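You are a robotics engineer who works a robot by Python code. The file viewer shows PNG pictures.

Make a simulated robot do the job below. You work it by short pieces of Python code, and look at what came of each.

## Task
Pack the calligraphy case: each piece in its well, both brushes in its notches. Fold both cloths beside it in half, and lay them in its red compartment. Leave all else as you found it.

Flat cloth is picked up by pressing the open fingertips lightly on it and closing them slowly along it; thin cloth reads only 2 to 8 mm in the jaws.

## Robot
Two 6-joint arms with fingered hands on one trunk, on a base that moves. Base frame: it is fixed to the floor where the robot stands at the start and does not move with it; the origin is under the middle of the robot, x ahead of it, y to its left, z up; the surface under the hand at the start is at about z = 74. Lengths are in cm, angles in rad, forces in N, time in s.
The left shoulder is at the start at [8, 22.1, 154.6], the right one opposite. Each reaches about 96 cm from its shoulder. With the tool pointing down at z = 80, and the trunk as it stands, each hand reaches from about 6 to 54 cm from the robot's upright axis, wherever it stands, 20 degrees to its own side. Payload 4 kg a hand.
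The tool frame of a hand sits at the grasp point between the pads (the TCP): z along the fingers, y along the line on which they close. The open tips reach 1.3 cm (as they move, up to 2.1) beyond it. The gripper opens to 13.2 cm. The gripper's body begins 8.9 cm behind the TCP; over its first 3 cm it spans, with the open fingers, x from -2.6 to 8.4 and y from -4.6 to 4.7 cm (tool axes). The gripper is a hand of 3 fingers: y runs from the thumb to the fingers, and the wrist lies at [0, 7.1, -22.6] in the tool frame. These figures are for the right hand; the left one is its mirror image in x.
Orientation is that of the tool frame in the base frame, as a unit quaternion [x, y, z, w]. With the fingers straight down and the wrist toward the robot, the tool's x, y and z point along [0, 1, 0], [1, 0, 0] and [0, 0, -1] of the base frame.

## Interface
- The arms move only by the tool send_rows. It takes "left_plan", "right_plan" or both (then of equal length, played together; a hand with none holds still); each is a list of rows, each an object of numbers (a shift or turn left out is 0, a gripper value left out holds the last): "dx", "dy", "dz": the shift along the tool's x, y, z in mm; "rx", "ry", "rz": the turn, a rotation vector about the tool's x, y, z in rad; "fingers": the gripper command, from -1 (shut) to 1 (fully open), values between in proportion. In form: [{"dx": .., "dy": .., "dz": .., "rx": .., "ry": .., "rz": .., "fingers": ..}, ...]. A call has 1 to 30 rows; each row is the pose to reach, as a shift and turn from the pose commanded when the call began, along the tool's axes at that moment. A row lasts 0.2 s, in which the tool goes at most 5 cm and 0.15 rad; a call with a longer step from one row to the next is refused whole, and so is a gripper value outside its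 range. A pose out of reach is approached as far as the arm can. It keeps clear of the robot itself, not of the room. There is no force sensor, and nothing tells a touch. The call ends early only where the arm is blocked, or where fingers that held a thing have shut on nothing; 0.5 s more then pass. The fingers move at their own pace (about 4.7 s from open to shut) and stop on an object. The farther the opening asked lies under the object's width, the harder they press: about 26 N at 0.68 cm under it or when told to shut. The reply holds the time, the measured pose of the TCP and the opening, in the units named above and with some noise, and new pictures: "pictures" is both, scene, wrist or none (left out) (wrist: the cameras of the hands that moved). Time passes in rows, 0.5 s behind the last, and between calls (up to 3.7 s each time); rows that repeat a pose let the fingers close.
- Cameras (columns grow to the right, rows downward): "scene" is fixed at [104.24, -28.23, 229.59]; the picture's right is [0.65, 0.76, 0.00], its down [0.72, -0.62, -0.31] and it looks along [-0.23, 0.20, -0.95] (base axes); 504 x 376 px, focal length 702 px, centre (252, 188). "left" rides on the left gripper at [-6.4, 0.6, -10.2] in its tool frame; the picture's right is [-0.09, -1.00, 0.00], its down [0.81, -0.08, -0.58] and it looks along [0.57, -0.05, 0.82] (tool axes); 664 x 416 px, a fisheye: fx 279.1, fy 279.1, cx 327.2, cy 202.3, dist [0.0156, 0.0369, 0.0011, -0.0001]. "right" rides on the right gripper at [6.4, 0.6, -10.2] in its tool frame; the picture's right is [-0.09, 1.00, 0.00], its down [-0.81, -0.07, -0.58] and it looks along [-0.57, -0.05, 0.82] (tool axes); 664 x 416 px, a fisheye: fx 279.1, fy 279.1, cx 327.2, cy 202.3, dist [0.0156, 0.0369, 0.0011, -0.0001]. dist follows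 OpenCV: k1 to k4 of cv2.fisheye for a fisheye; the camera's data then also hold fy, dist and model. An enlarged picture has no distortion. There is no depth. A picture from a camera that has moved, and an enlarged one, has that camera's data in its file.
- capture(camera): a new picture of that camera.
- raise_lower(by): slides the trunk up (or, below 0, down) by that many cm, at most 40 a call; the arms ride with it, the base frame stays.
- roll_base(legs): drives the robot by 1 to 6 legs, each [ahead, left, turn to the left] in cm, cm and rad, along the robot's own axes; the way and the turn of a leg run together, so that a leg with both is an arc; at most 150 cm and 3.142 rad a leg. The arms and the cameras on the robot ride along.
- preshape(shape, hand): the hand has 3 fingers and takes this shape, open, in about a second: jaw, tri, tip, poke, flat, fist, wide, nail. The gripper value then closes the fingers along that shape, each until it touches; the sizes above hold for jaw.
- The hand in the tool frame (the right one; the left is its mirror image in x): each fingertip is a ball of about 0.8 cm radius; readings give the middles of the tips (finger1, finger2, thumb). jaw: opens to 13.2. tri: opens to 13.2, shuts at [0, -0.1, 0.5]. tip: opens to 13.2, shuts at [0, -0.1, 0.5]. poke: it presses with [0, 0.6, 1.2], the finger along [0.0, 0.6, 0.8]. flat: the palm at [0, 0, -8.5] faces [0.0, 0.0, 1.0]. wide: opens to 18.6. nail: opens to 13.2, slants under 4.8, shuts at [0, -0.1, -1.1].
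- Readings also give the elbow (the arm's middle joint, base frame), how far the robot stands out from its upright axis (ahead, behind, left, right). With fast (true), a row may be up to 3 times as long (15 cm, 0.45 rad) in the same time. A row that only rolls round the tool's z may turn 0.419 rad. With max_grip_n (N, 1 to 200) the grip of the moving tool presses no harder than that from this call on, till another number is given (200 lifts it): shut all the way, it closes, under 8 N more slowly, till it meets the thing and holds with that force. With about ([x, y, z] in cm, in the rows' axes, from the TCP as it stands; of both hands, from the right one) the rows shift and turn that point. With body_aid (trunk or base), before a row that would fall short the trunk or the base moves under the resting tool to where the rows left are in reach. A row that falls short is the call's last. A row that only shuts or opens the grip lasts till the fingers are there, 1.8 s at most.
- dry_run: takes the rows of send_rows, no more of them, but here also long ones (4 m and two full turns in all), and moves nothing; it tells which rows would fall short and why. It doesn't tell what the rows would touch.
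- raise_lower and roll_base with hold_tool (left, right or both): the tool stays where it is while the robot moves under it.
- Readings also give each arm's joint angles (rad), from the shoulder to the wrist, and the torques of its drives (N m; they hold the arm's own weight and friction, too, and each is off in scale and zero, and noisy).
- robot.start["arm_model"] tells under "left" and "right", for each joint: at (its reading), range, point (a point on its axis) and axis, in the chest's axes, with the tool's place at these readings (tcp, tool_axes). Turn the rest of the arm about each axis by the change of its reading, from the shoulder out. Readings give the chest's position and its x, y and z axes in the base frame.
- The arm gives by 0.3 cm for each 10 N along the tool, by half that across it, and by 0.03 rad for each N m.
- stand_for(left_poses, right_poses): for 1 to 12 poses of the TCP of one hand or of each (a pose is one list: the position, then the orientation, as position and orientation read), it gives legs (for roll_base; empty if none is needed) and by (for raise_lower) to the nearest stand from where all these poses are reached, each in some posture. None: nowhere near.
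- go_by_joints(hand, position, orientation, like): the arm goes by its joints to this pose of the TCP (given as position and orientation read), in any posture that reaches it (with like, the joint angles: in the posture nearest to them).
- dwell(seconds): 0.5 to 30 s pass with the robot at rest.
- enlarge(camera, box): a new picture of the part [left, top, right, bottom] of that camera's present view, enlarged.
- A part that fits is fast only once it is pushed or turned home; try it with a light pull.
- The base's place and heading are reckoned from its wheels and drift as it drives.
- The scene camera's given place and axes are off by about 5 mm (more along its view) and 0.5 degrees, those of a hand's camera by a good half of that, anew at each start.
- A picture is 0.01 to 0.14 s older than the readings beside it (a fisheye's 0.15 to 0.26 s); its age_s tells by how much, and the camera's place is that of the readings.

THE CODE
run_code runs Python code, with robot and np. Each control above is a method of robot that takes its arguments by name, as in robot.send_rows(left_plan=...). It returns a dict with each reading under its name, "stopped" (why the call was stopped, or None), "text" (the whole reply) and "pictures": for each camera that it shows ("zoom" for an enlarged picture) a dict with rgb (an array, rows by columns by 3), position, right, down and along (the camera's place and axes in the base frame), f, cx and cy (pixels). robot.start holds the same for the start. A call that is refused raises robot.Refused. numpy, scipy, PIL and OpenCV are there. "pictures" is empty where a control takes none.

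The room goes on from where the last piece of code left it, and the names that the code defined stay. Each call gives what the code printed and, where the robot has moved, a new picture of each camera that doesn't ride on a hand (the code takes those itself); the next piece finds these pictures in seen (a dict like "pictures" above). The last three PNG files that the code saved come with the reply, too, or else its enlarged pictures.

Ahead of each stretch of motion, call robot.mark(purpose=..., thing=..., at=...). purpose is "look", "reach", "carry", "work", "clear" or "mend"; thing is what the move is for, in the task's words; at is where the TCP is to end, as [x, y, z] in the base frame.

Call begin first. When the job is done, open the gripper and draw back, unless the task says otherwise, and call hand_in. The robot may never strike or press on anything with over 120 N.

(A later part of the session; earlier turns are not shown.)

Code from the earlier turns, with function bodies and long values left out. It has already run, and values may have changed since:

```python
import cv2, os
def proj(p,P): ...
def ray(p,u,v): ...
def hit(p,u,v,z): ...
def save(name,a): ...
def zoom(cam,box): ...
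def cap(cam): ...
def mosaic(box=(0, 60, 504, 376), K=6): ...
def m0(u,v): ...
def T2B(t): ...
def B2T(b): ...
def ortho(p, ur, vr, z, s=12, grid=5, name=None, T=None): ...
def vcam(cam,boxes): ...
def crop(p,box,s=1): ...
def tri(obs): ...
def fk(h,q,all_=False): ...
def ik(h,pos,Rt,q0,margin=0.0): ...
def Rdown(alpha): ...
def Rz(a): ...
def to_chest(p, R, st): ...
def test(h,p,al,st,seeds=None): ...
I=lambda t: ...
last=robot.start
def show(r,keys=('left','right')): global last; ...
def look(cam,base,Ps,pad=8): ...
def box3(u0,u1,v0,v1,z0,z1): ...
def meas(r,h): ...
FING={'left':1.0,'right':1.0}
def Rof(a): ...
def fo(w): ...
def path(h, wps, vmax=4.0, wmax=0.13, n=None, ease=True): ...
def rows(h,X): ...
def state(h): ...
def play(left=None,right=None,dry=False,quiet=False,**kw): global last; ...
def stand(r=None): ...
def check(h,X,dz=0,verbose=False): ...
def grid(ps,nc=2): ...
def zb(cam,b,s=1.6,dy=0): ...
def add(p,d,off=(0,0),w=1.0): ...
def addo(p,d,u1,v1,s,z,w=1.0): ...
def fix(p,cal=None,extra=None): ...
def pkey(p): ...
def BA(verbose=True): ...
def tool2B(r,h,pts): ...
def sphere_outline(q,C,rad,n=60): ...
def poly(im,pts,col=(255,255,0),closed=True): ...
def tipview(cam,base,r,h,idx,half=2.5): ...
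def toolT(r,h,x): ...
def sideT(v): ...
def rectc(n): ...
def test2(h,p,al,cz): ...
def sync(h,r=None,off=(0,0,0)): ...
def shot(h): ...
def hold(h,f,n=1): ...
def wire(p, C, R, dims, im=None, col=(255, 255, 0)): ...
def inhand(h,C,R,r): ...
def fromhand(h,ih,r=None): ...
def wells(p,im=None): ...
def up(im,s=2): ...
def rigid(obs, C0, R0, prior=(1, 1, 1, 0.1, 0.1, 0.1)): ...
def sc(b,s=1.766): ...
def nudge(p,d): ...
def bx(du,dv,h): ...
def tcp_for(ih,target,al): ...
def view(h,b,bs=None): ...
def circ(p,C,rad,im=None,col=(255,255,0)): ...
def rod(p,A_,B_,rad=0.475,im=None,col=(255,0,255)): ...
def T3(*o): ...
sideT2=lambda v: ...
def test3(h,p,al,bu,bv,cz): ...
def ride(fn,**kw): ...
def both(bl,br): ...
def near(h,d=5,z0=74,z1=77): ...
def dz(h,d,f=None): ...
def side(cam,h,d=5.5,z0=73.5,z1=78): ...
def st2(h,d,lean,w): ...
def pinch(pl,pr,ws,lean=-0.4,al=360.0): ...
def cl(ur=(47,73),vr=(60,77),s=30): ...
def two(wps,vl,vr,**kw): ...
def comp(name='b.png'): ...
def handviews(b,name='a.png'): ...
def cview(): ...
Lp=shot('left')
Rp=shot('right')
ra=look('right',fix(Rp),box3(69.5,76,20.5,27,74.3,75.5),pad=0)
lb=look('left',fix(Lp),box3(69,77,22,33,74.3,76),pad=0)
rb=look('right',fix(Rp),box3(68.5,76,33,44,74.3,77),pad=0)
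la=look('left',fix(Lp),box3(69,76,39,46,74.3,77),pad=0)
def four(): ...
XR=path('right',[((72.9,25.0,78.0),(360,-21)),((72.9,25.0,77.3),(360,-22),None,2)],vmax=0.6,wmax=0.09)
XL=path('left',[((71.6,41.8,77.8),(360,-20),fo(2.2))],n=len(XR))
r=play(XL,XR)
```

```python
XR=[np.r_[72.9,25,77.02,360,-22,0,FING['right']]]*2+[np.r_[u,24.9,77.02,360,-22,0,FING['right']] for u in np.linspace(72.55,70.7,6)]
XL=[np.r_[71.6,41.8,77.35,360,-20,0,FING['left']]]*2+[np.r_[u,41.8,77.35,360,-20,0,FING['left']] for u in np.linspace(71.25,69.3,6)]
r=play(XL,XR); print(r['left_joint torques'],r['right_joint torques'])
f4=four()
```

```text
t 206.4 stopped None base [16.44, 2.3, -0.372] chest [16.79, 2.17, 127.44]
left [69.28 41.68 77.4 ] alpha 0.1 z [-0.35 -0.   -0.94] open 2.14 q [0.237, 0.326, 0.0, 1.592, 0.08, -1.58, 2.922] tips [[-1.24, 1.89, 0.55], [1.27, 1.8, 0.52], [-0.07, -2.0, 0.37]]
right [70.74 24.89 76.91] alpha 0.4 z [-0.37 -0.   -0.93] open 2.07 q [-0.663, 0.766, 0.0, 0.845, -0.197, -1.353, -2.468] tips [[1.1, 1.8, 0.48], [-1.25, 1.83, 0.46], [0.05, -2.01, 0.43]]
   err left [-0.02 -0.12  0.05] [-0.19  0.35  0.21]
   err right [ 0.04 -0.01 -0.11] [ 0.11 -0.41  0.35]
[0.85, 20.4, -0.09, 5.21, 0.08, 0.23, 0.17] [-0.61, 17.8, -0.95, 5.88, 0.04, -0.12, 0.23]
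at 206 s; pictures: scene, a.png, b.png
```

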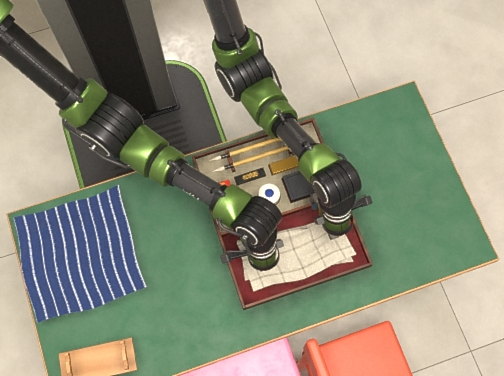

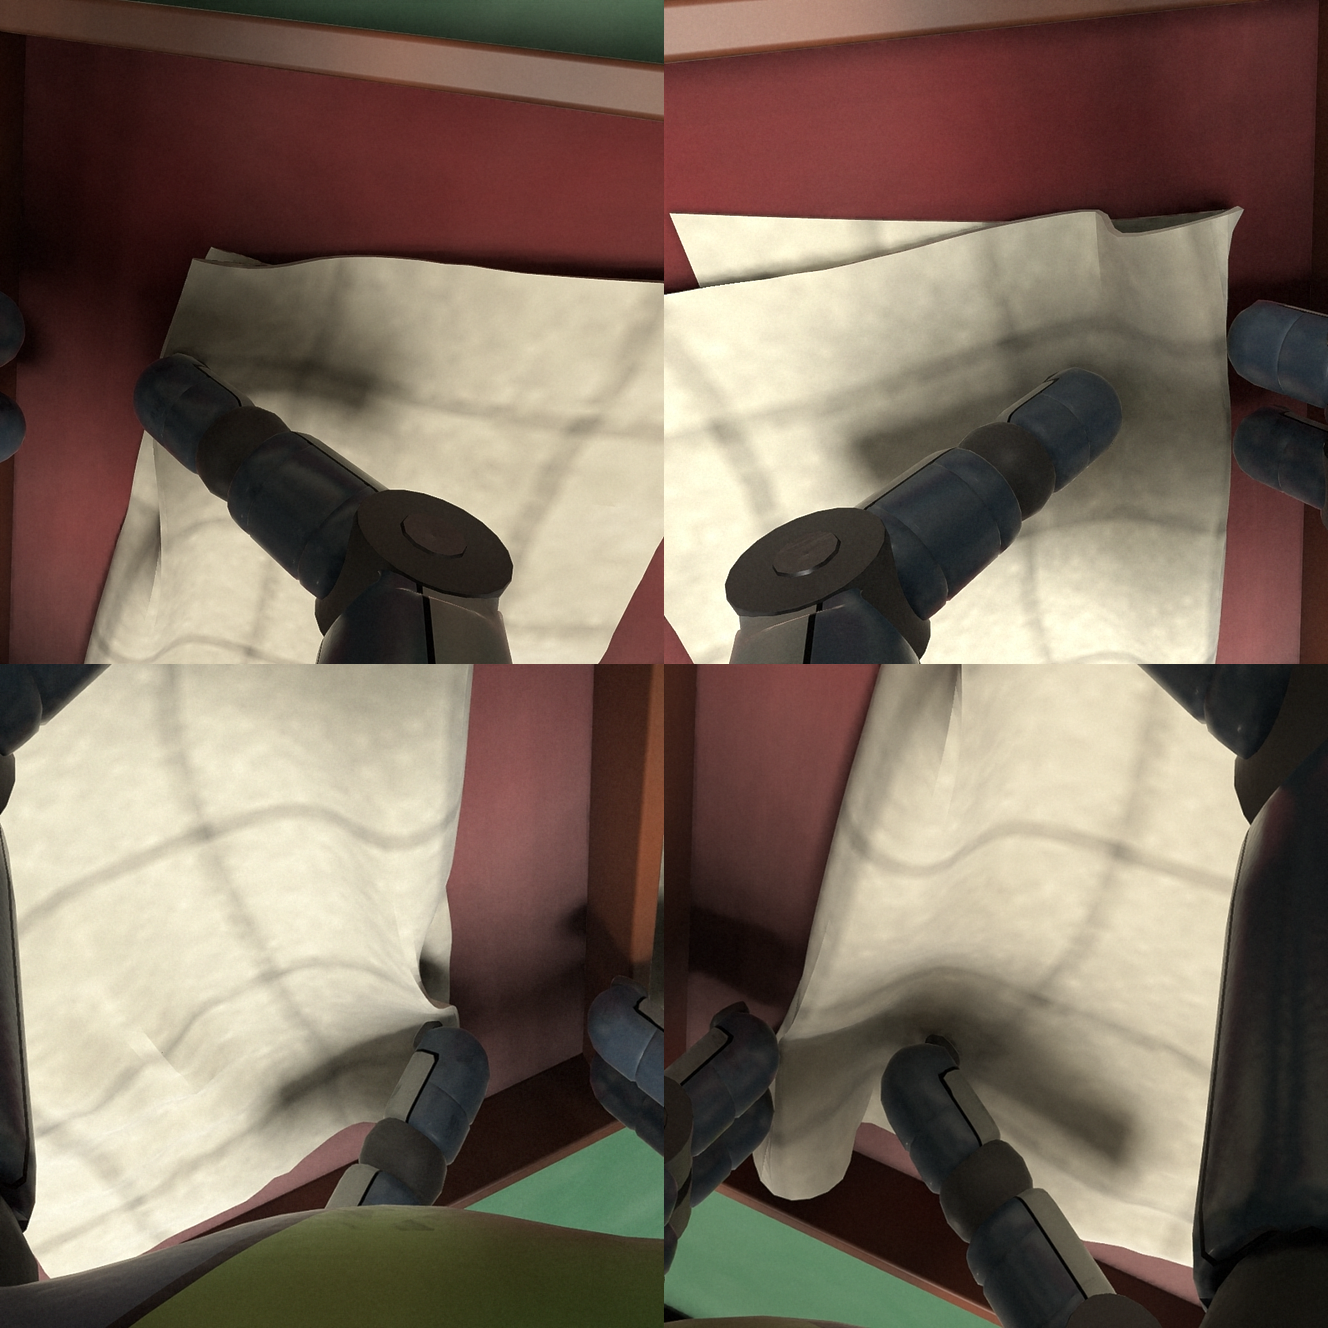

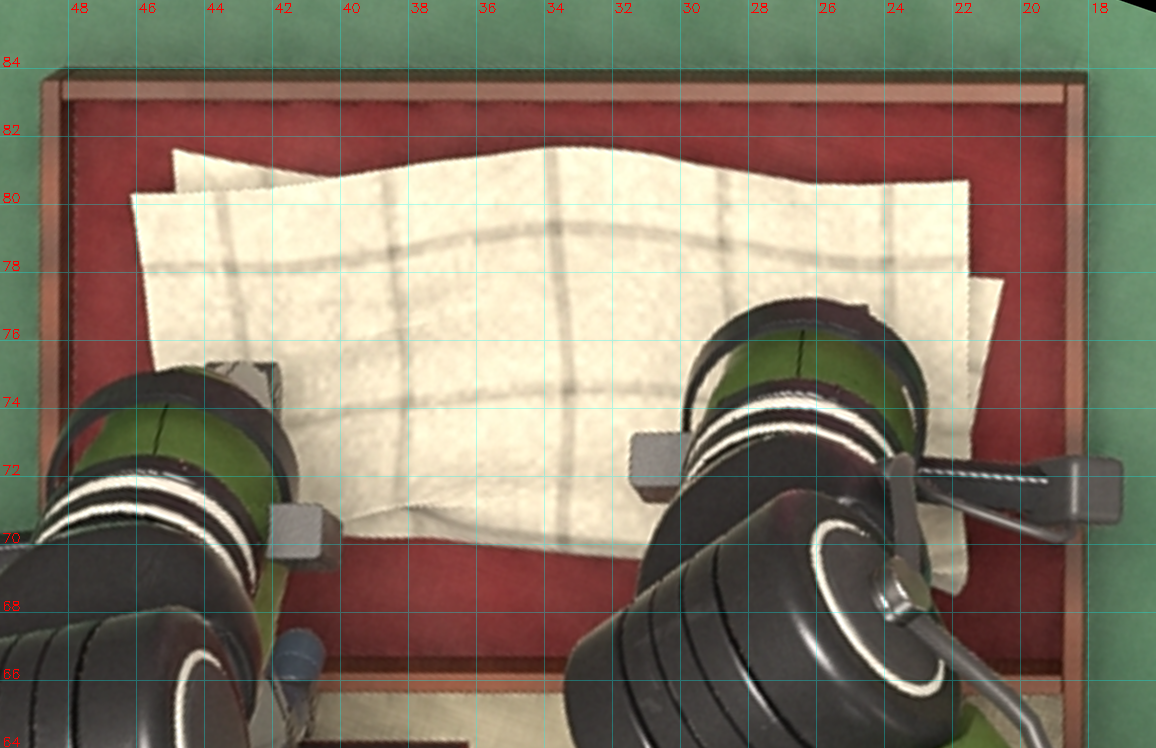

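```python
robot.mark(purpose='clear',thing='cream cloth',at=list(T2B([63,21,85])))
XL=path('left',[((69.5,41.8,80),(360,-18),None,2),((67,40.6,84),(360,-8),fo(4.2)),((62,39.1,85),(360,0),fo(4.8))],vmax=2.5)
XR=path('right',[((70.9,24.9,80),(360,-20),None,2),((68,23.4,84.2),(360,-9),fo(4.2)),((61.5,21.1,85.15),(360,0),fo(4.8))],vmax=2.5,n=len(XL))
if len(XR)>len(XL): XL=path('left',[((69.5,41.8,80),(360,-18),None,2),((67,40.6,84),(360,-8),fo(4.2)),((62,39.1,85),(360,0),fo(4.8))],vmax=2.5,n=len(XR))
check('left',XL); check('right',XR)
r=play(XL,XR)
Lp=shot('left'); Rp=shot('right')
ra=look('right',fix(Rp),box3(67,82,20,34,74.3,76),pad=0); la=look('left',fix(Lp),box3(67,82,33,47,74.3,76),pad=0)
save('a.png',grid([la,ra]))
Sq=sc(box3(65,86,17,50,74,77),2.2); save('b.png',ortho(fix(Sq),(64,86),(16,50),74.8,s=34,grid=2))
Sb=sc(box3(44,75,-28,2,74,75),2.2); save('c.png',ortho(fix(Sb),(44,75),(-28,3),74.0,s=26,grid=2))
```

```text
left n 10 worst 0.0 min [ 0.24  0.01  0.    1.58  0.08 -1.63  2.92] max [ 0.27  0.34  0.    2.21  0.17 -1.54  2.93]
right n 10 worst 0.0 min [-0.83  0.34  0.    0.82 -0.49 -1.59 -2.48] max [-0.66  0.79  0.    1.77 -0.19 -1.35 -2.45]
t 208.9 stopped None base [16.44, 2.3, -0.372] chest [16.67, 2.19, 127.44]
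left [62.02 38.98 85.16] alpha 0.2 z [-0. -0. -1.] open 4.62 q [0.267, 0.009, 0.0, 2.218, 0.169, -1.55, 2.936] tips [[-1.28, 3.22, 0.62], [1.2, 3.19, 0.6], [-0.04, -3.25, 0.33]]
right [61.47 20.91 84.89] alpha 0.3 z [ 0.  0. -1.] open 4.66 q [-0.833, 0.33, 0.0, 1.78, -0.492, -1.585, -2.456] tips [[1.21, 3.12, 0.5], [-1.13, 3.26, 0.47], [0.02, -3.24, 0.36]]
   err left [ 0.02 -0.12  0.16] [-0.19  0.13  0.18]
   err right [-0.03 -0.19 -0.26] [ 0.19 -0.13  0.34]
at 209 s; pictures: scene, a.png, b.png, c.png
```

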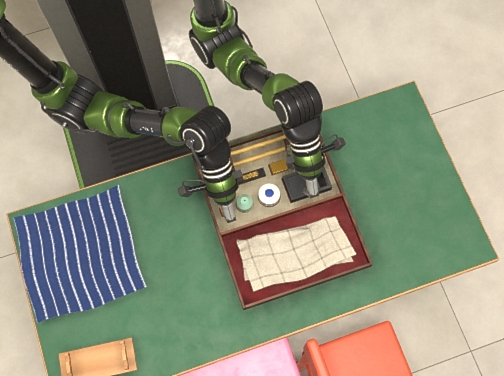

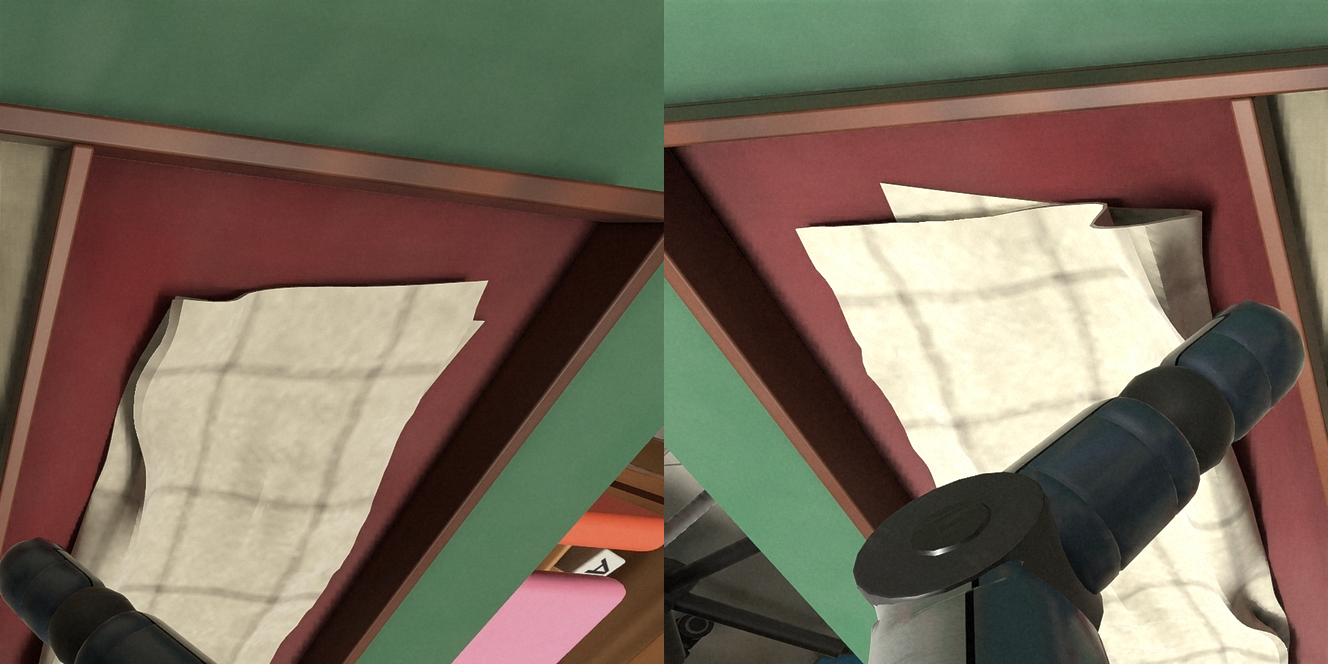

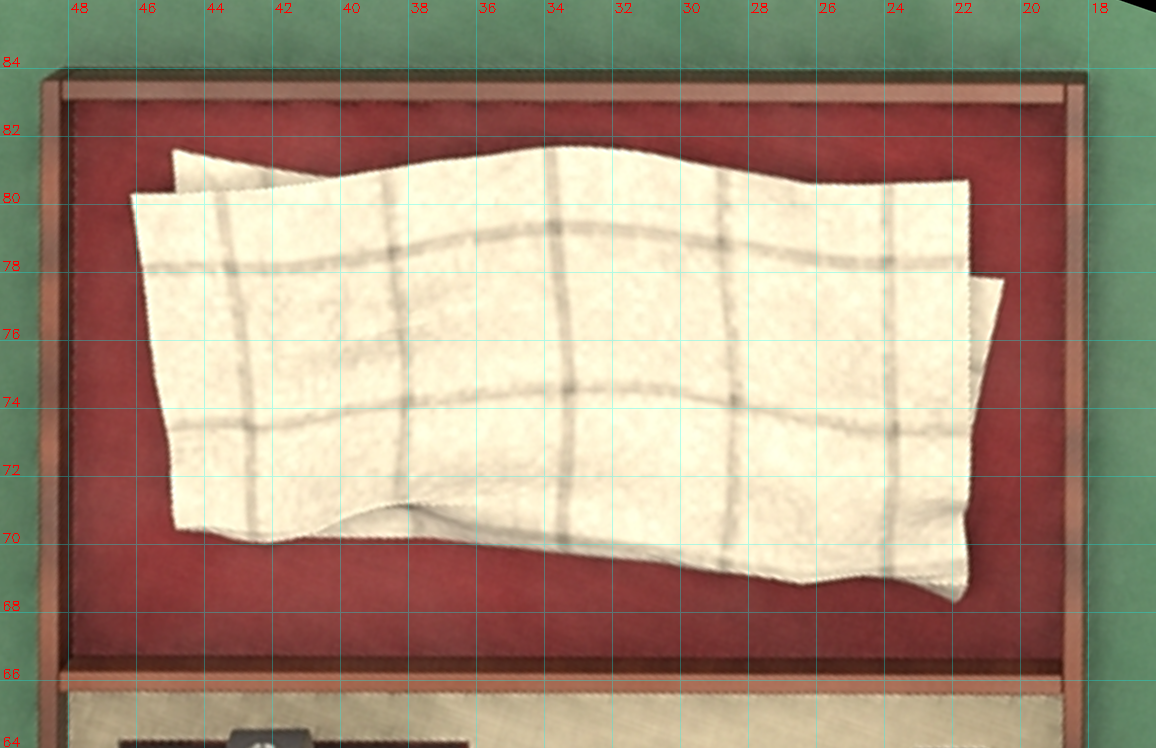

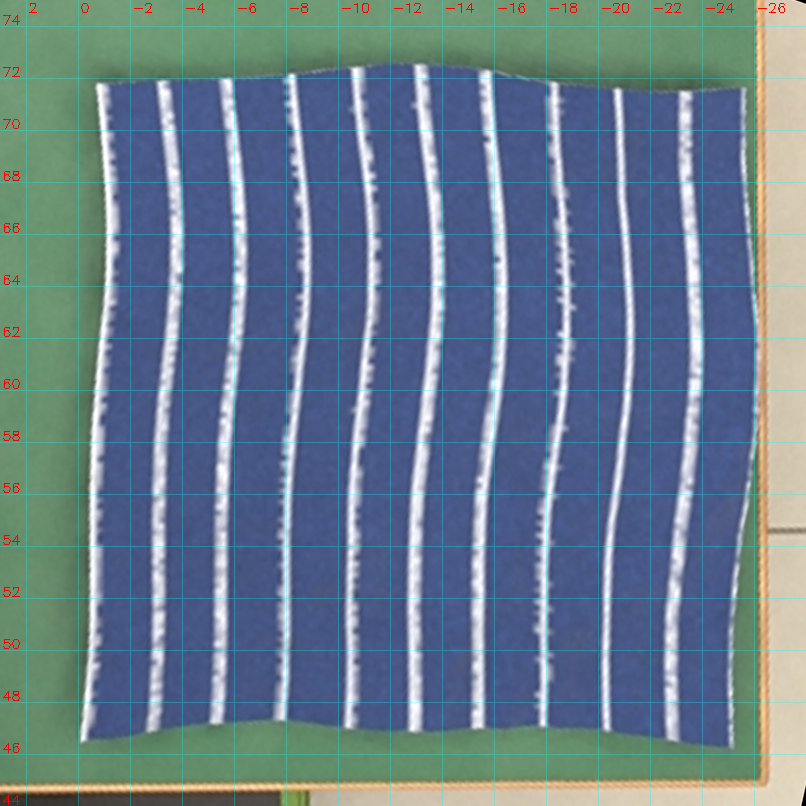

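```python
print(state('left'), state('right'))
print(last['text'][:1500])
```

```text
[ 62.    39.1   85.   360.    -0.     0.    -0.27] [ 61.5   21.1   85.15 360.     0.     0.    -0.27]
clock: 208.9
left_position: [72.0, 13.49, 85.16]
left_orientation: [-0.564, 0.826, 0.0, -0.002]
left_opening: 4.62
left_shape: jaw
left_fingertips: [[-1.28, 3.22, 0.62], [1.2, 3.19, 0.6], [-0.04, -3.25, 0.33]]
left_joint angles: [0.267, 0.009, 0.0, 2.218, 0.169, -1.55, 2.936]
left_joint torques: [1.33, 11.24, 0.27, 5.16, 0.3, 0.76, 0.08]
left_elbow: [36.1, 19.3, 90.0]
right_position: [64.86, -3.11, 84.89]
right_orientation: [-0.565, 0.825, 0.0, 0.002]
right_opening: 4.66
right_shape: jaw
right_fingertips: [[1.21, 3.12, 0.5], [-1.13, 3.26, 0.47], [0.02, -3.24, 0.36]]
right_joint angles: [-0.833, 0.33, 0.0, 1.78, -0.492, -1.585, -2.456]
right_joint torques: [-0.01, 12.96, -0.71, 6.81, -0.22, 0.51, 0.19]
right_elbow: [29.8, -14.4, 93.2]
left joints allow a turn about the tool's z of: [1.047, 0.0]
right joints allow a turn about the tool's z of: [0.873, -0.524]
trunk travel left (down, up): [-52.7, 31.3]
robot x, y, heading: [16.44, 2.3, -0.372]
stands out: [55.0, 29.0, 40.0, 32.0]
chest position: [16.67, 2.19, 127.44]
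chest axes: [[0.9298, -0.3679, -0.0018], [0.3679, 0.9298, -0.0011], [0.0021, 0.0003, 1.0]]
at 209 s; pictures: none, as the robot has not moved
```

```python
s=shot('scene'); save('a.png',crop(s,(0,0,504,376),2) if False else cv2.resize(s['rgb'],None,fx=2,fy=2,interpolation=cv2.INTER_CUBIC))
z=look('scene',fix(s),box3(44,76,-30,4,74,74),pad=2)
save('b.png',ortho(fix(z),(42,78),(-31,5),74.0,s=24,grid=5))
```

```text
at 209 s; pictures: a.png, b.png
```

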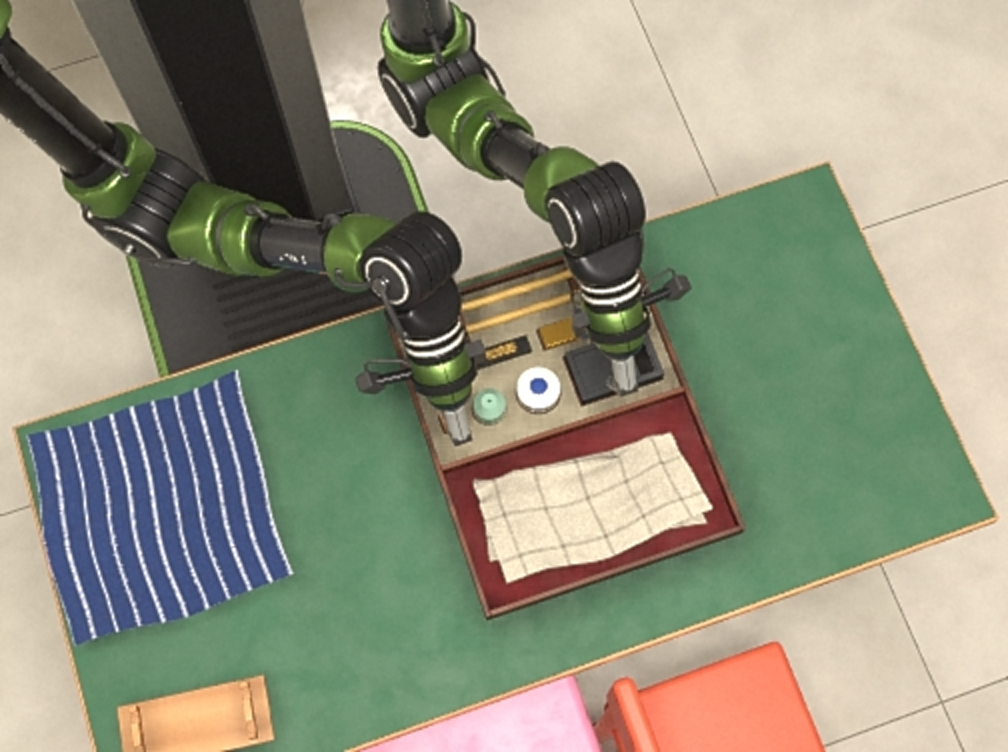

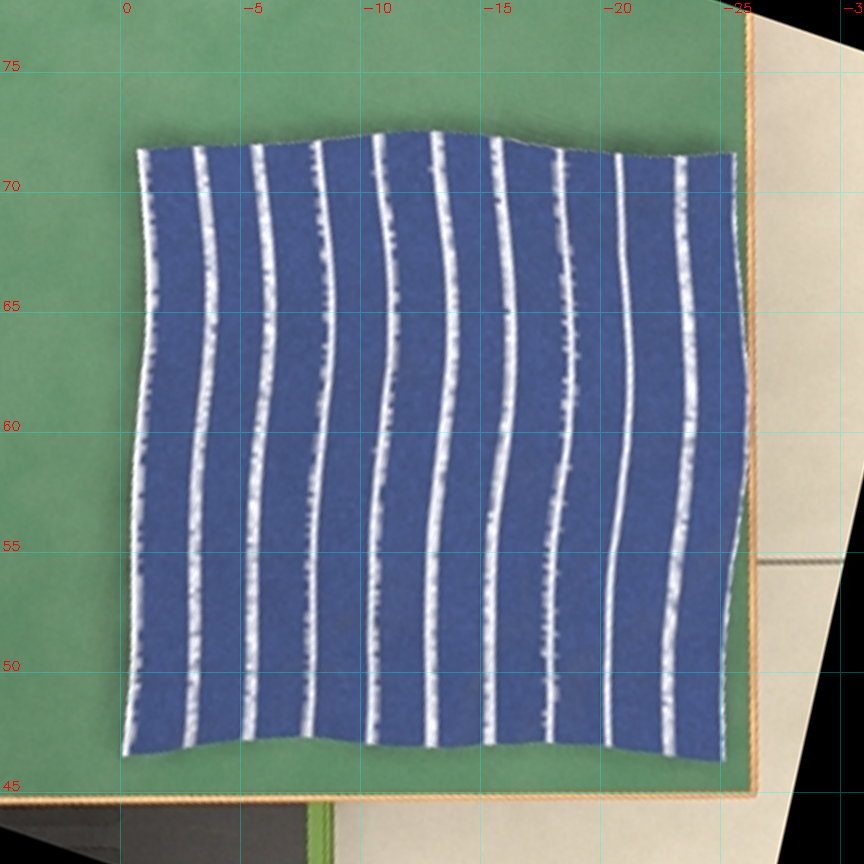

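```python
robot.mark(purpose='reach',thing='blue cloth',at=list(T2B([60.6,-4.3,75.5])))
r=ride(robot.roll_base,legs=[[0.0,-43.2,0.0]])
Lp=shot('left'); Rp=shot('right')
a=ortho(fix(Lp),(42,78),(-31,5),73.9,s=18,grid=5); b=ortho(fix(Rp),(42,78),(-31,5),73.9,s=18,grid=5)
save('a.png',np.hstack([a,b])); save('b.png',np.hstack([Lp['rgb'],Rp['rgb']]))
```

```text
t 211.7 stopped None base [0.81, -37.77, -0.377] chest [1.02, -37.78, 127.44]
left [62.2  -4.14 85.07] alpha 0.0 z [-0.01 -0.01 -1.  ] open 4.62 q [0.267, 0.009, 0.0, 2.218, 0.169, -1.55, 2.936] tips [[-1.28, 3.22, 0.62], [1.2, 3.19, 0.6], [-0.04, -3.25, 0.33]]
right [ 61.66 -22.13  84.87] alpha 0.2 z [ 0.  0. -1.] open 4.66 q [-0.833, 0.332, 0.0, 1.778, -0.492, -1.585, -2.456] tips [[1.21, 3.12, 0.5], [-1.13, 3.26, 0.47], [0.02, -3.24, 0.36]]
base T [ 14.62 -34.84   0.  ] -0.06695088812714474
at 212 s; pictures: scene, a.png, b.png
```

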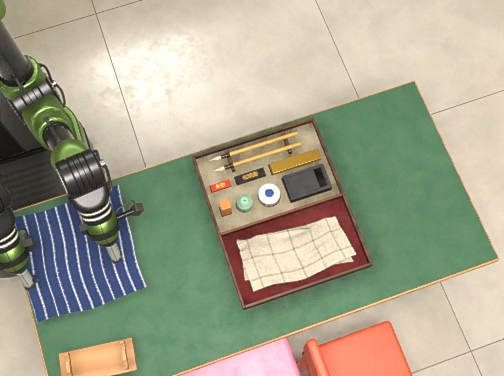

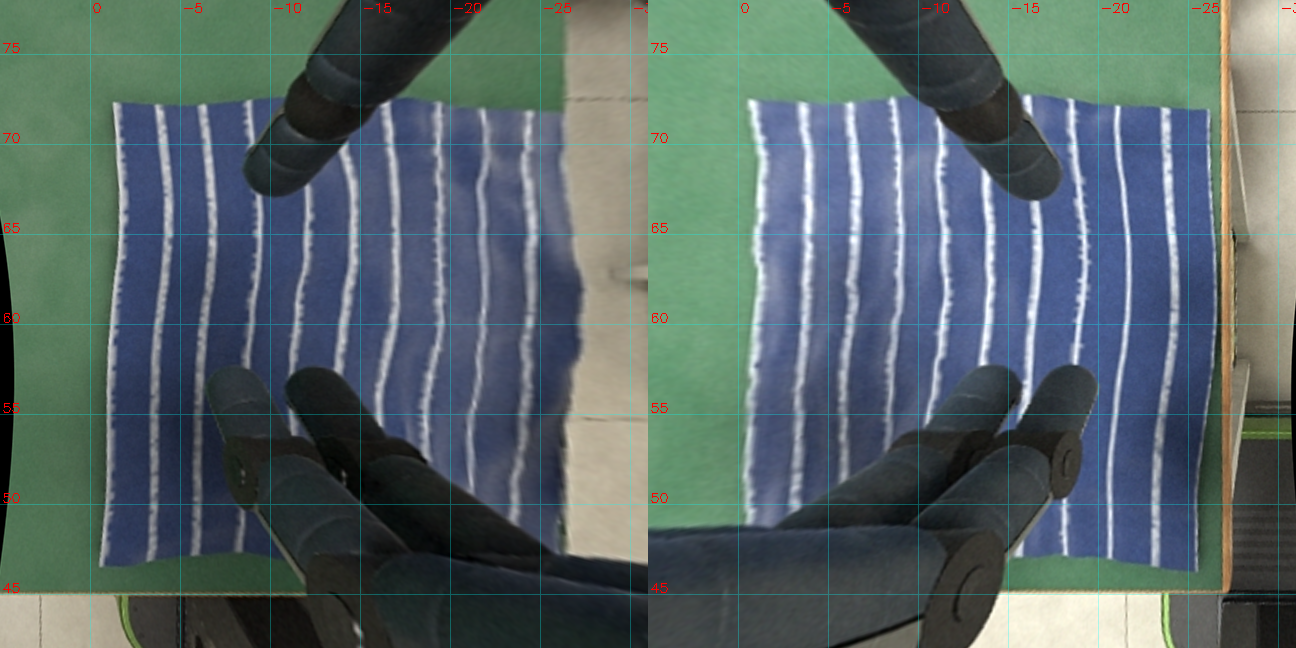

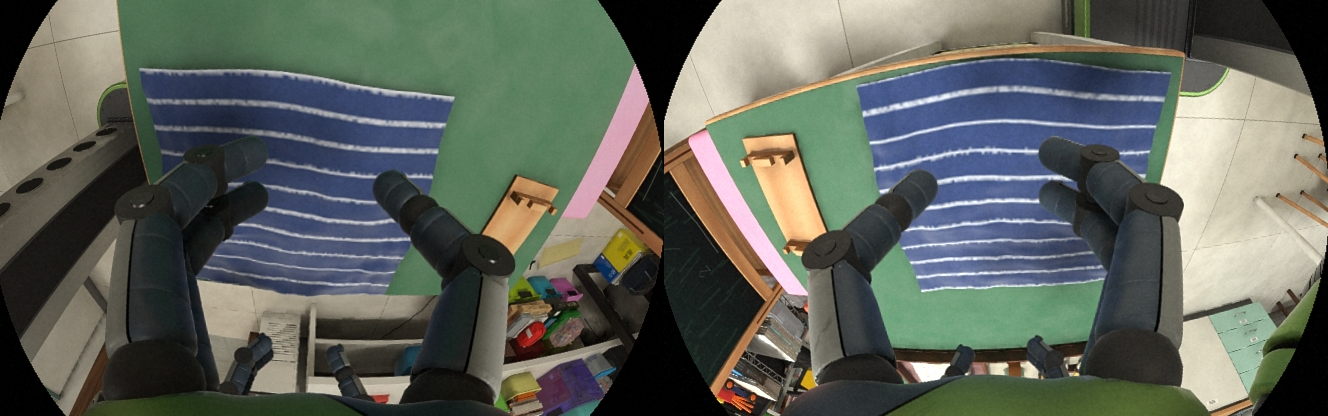

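```python
robot.mark(purpose='reach',thing='blue cloth',at=list(T2B([60.65,-4.8,75.5])))
XL=path('left',[((60.9,-4.7,79.0),(360,0,0),None),((60.65,-4.8,76.0),(360,0,0),None,2.0)],vmax=2.5)
XR=path('right',[((60.6,-22.7,79.0),(360,0,0),None),((60.45,-22.8,76.1),(360,0,0),None,2.0)],vmax=2.5,n=len(XL))
check('left',XL); check('right',XR)
r=play(XL,XR)
tq0={h:np.array(r[h+'_joint torques']) for h in ('left','right')}; print(tq0)
la,ra,Lp,Rp=both(near('left'),near('right'))
save('a.png',grid([la,ra,side('right','left'),side('left','right')]))
```

```text
left n 7 worst 0.0 min [ 0.26 -0.13  0.    2.07  0.16 -1.51  2.89] max [ 0.26 -0.01  0.    2.2   0.17 -1.26  2.93]
right n 7 worst 0.0 min [-0.84  0.24  0.    1.64 -0.5  -1.57 -2.45] max [-0.83  0.33  0.    1.76 -0.49 -1.39 -2.34]
t 213.4 stopped None base [0.79, -37.81, -0.377] chest [0.92, -37.95, 127.44]
left [60.61 -5.09 76.24] alpha 0.0 z [-0.01 -0.   -1.  ] open 4.62 q [0.255, -0.136, 0.0, 2.087, 0.169, -1.278, 2.899] tips [[-1.28, 3.22, 0.62], [1.2, 3.19, 0.6], [-0.04, -3.25, 0.33]]
right [ 60.44 -23.05  75.89] alpha 0.2 z [ 0.  0. -1.] open 4.66 q [-0.84, 0.223, 0.0, 1.656, -0.504, -1.388, -2.34] tips [[1.21, 3.12, 0.5], [-1.13, 3.26, 0.47], [-0.01, -3.3, 0.42]]
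   err left [-0.04 -0.29  0.24] [-0.22  0.29  0.03]
   err right [-0.01 -0.25 -0.21] [ 0.19 -0.13  0.18]
{'left': array([ 1.39,  8.44, -0.02,  5.43,  0.18,  0.93,  0.02]), 'right': array([-0.21, 11.1 , -0.66,  6.81, -0.39,  0.52,  0.27])}
at 213 s; pictures: scene, a.png
```

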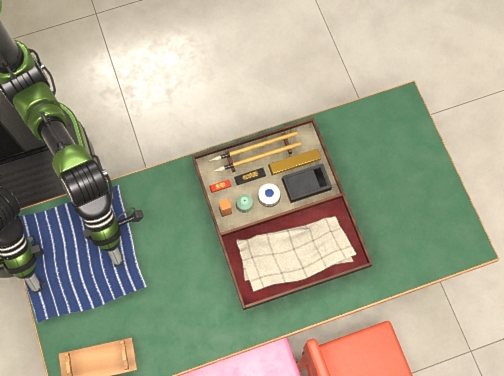

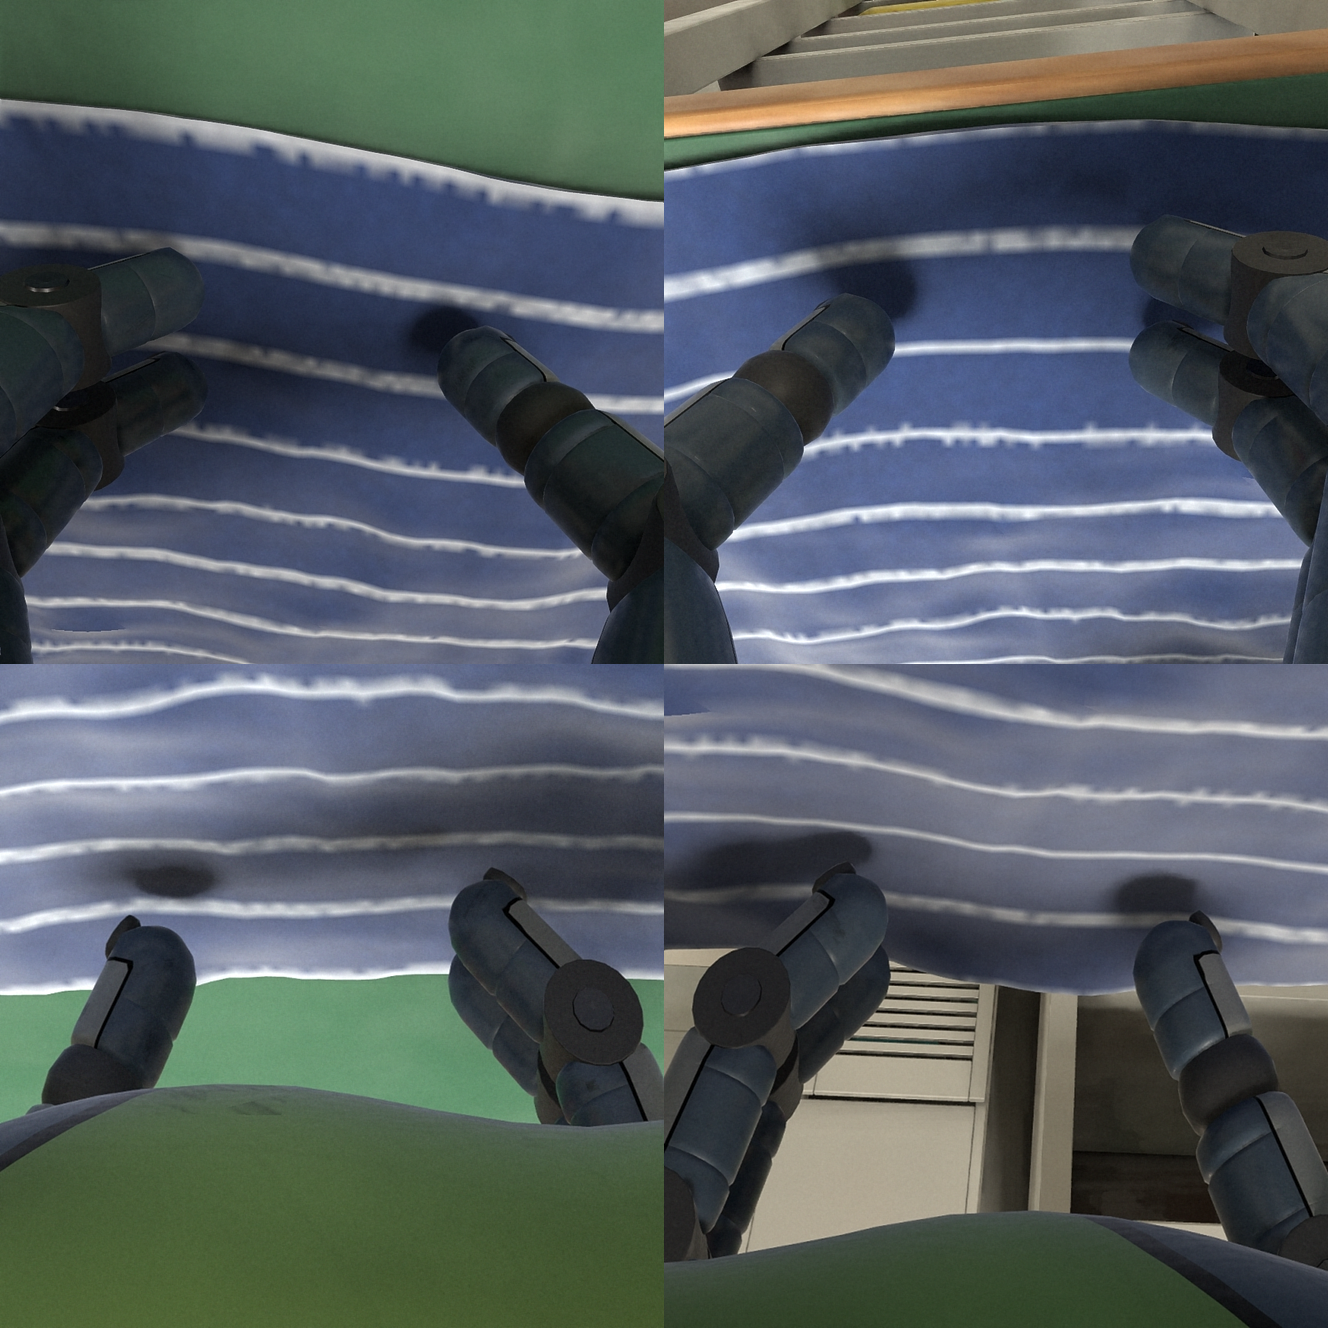

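```python
def to(h,z,f=None,du=0):
    x=state(h); x[2]=z; x[0]+=du
    if f is not None: x[6]=f
    return x
r=play([to('left',75.65),to('left',75.45)],[to('right',75.75),to('right',75.55)])
for h in ('left','right'): print(h,np.array(r[h+'_joint torques'])-tq0[h])
la,ra,Lp,Rp=both(near('left'),near('right'))
save('a.png',grid([la,ra,side('right','left'),side('left','right')]))
```

```text
t 214.3 stopped None base [0.79, -37.81, -0.377] chest [0.87, -37.96, 127.44]
left [60.57 -5.13 75.68] alpha 0.0 z [-0.01 -0.   -1.  ] open 4.62 q [0.255, -0.14, 0.0, 2.073, 0.169, -1.26, 2.897] tips [[-1.28, 3.22, 0.62], [1.2, 3.19, 0.6], [-0.04, -3.25, 0.33]]
right [ 60.46 -23.06  75.51] alpha 0.2 z [-0.  0. -1.] open 4.76 q [-0.838, 0.223, 0.0, 1.646, -0.504, -1.377, -2.335] tips [[1.21, 3.12, 0.5], [-1.13, 3.26, 0.47], [-0.01, -3.3, 0.42]]
   err left [-0.08 -0.33  0.23] [-0.22  0.29  0.03]
   err right [ 0.01 -0.26 -0.04] [0.16 0.03 0.18]
left [-0.22  0.3   0.02 -0.1  -0.01 -0.06  0.06]
right [-0.22 -0.92  0.   -1.54  0.42 -0.16 -0.02]
at 214 s; pictures: scene, a.png
```

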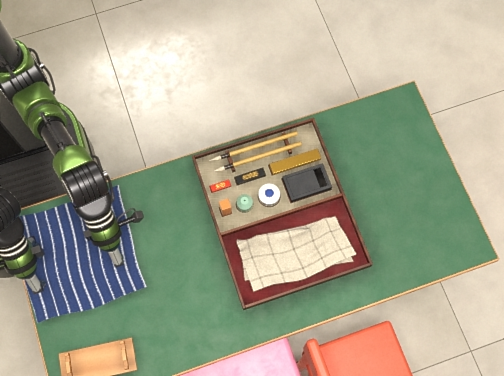

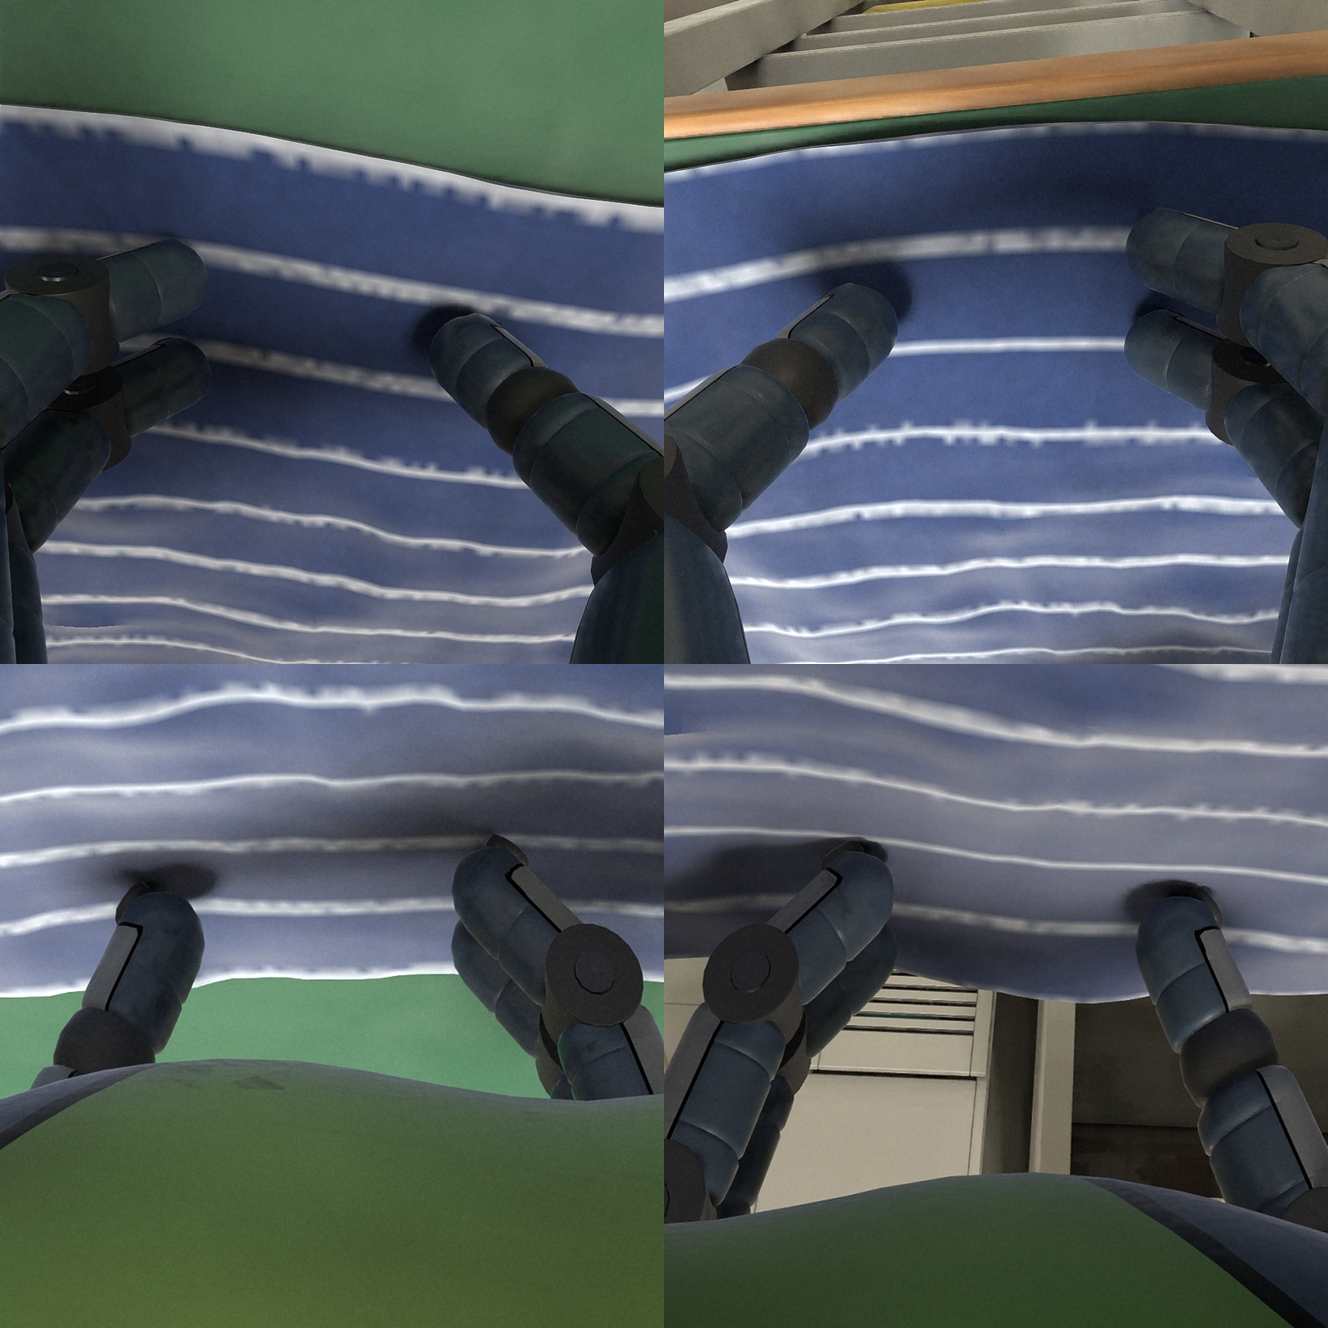

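```python
x=to('left',75.2); x[4]=-0.8
r=play([x],None)
for h in ('left','right'): print(h,np.array(r[h+'_joint torques'])-tq0[h])
la,ra,Lp,Rp=both(near('left'),near('right'))
save('a.png',grid([la,ra,side('right','left'),side('left','right')]))
```

```text
t 214.7 stopped None base [0.79, -37.81, -0.377] chest [0.87, -37.95, 127.44]
left [60.61 -5.14 75.54] alpha 0.0 z [-0.01 -0.   -1.  ] open 4.66 q [0.251, -0.136, 0.0, 2.066, 0.162, -1.264, 2.901] tips [[-1.28, 3.22, 0.62], [1.2, 3.19, 0.6], [-0.04, -3.25, 0.33]]
   err left [-0.04 -0.34  0.34] [-0.15 -0.    0.03]
left [-0.53  0.71 -0.04 -0.63 -0.03 -0.27  0.17]
right [-0.13 -1.03  0.07 -1.52  0.36 -0.08  0.04]
at 215 s; pictures: scene, a.png
```

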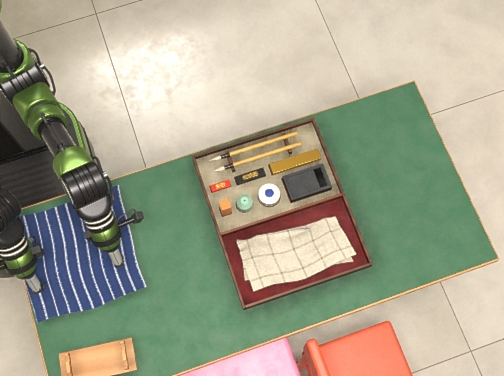

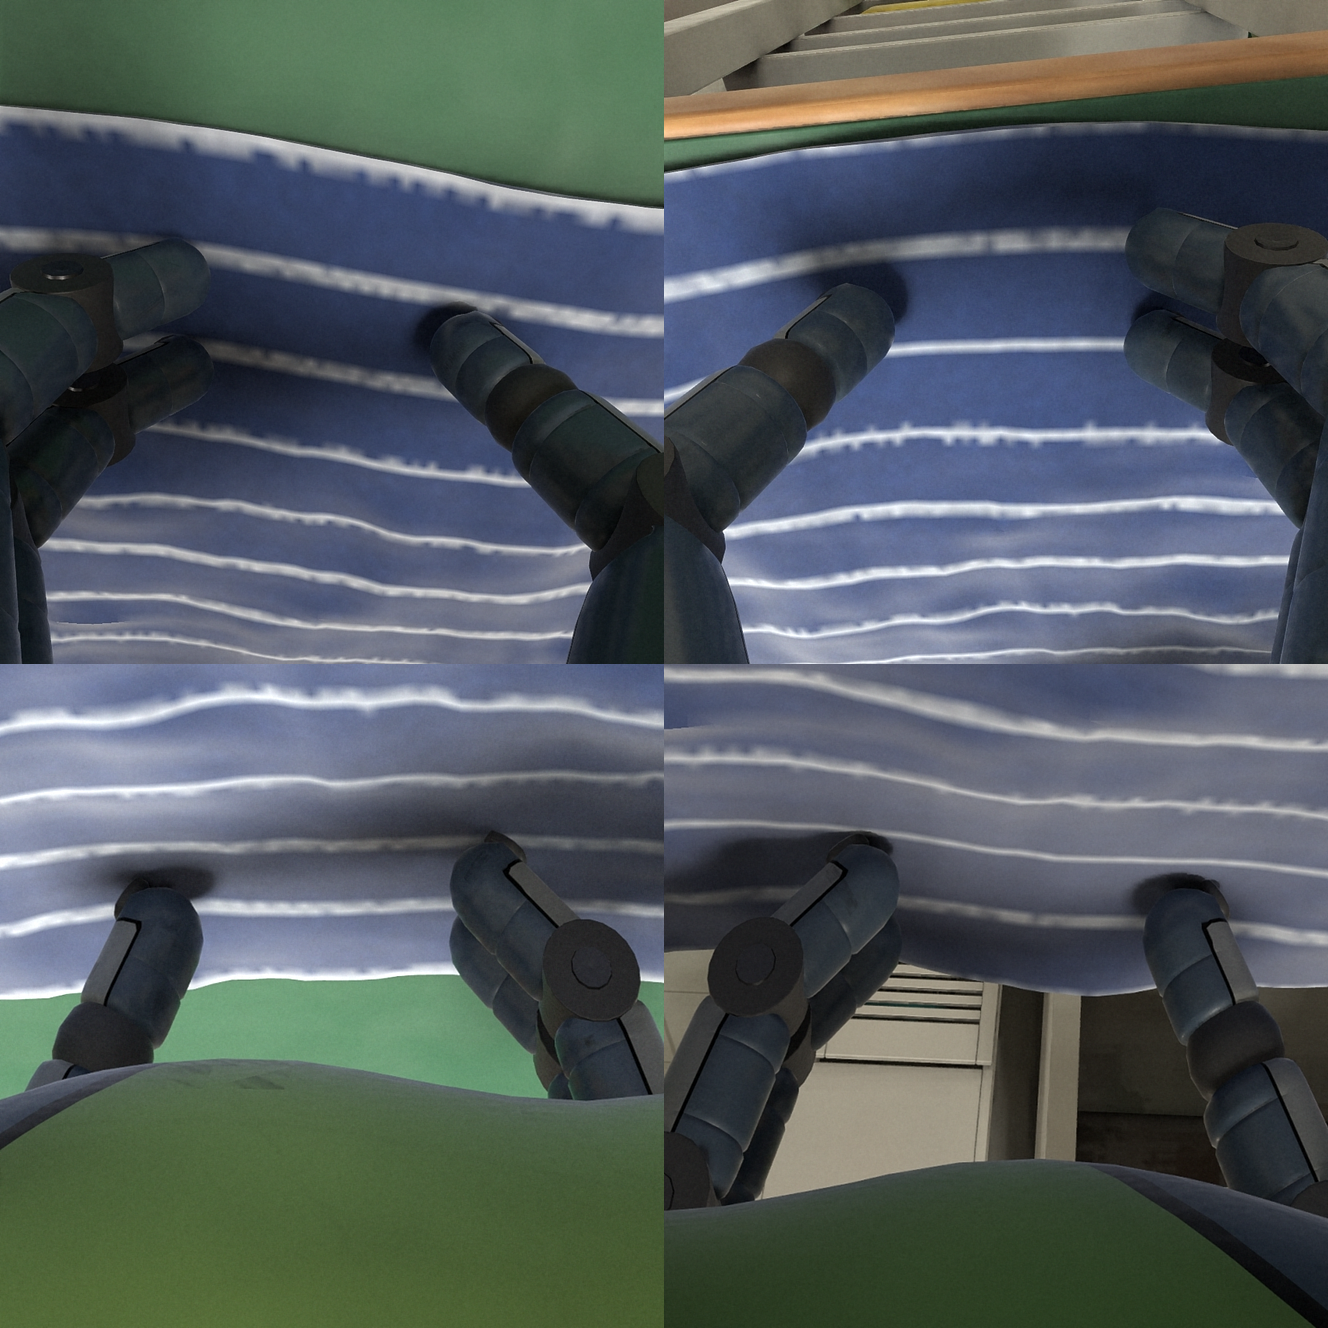

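```python
robot.mark(purpose='work',thing='blue cloth',at=list(T2B([60.65,-4.8,75.5])))
r=play(hold('left',fo(2.2)),hold('right',fo(2.2)))
for h in ('left','right'): print(h,np.array(r[h+'_joint torques'])-tq0[h])
la,ra,Lp,Rp=both(near('left'),near('right'))
save('a.png',grid([la,ra,side('right','left'),side('left','right')]))
```

```text
!! clock: 216.6
left_position: [54.52, -27.04, 75.5]
left_orientation: [-0.563, 0.827, 0.005, -0.005]
left_opening: 2.18
left_shape: jaw
left_fingertips: [[-1.18, 1.72, 0.48], [1.17, 1.93, 0.42], [0.06, -1.88, 0.44]]
left_joint angles: [0.25, -0.136, 0.0, 2.065, 0.162, -1.264, 2.901]
left_joint torques: [0.9, 7.38, 0.32, 5.02, 0.13, 0.71, 0.02]
left_elbow: [15.0, -20.3, 89.8]
right_position: [47.87, -43.69, 75.59]
right_orientation: [-0.564, 0.826, 0.0, 0.002]
right_opening: 2.18
right_shape: jaw
right_fingertips: [[1.18, 1.98, 0.51], [-1.26, 2.14, 0.62], [-0.01, -2.33, 0.52]]
right_joint angles: [-0.838, 0.223, 0.0, 1.648, -0.504, -1.377, -2.337]
right_joint torques: [-1.22, 10.17, -1.01, 6.04, -0.04, -0.03, 0.18]
right_elbow: [10.7, -56.1, 91.7]
left joints allow a turn about the tool's z of: [1.396, 0.0]
right joints allow a turn about the tool's z of: [1.047, -0.524]
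trunk travel left (down, up): [-52.7, 31.3]
robot x, y, heading: [0.8, -37.81, -0.377]
stands out: [52.0, 29.0, 39.0, 32.0]
chest position: [0.9, -37.96, 127.44]
chest axes: [[0.9289, -0.3704, -0.0015], [0.3704, 0.9289, -0.0008], [0.0017, 0.0002, 1.0]]
stopped in row 1 (left hand): the held thing left the tool; the commanded pose is now the measured one
t 216.6 stopped stopped in row 1 (left hand): the held thing left the tool; the commanded pose is now the measured one base [0.8, -37.81, -0.377] chest [0.9, -37.96, 127.44]
left [60.64 -5.14 75.5 ] alpha 0.0 z [-0.01 -0.   -1.  ] open 2.18 q [0.25, -0.136, 0.0, 2.065, 0.162, -1.264, 2.901] tips [[-1.18, 1.72, 0.48], [1.17, 1.93, 0.42], [0.06, -1.88, 0.44]]
right [ 60.57 -23.07  75.59] alpha 0.2 z [ 0.  0. -1.] open 2.18 q [-0.838, 0.223, 0.0, 1.648, -0.504, -1.377, -2.337] tips [[1.18, 1.98, 0.51], [-1.26, 2.14, 0.62], [-0.01, -2.33, 0.52]]
   err left [0. 0. 0.] [0. 0. 0.]
   err right [0. 0. 0.] [0. 0. 0.]
left [-0.49 -1.06  0.34 -0.41 -0.05 -0.22  0.  ]
right [-1.01 -0.93 -0.35 -0.77  0.35 -0.55 -0.09]
at 217 s; pictures: scene, a.png
```

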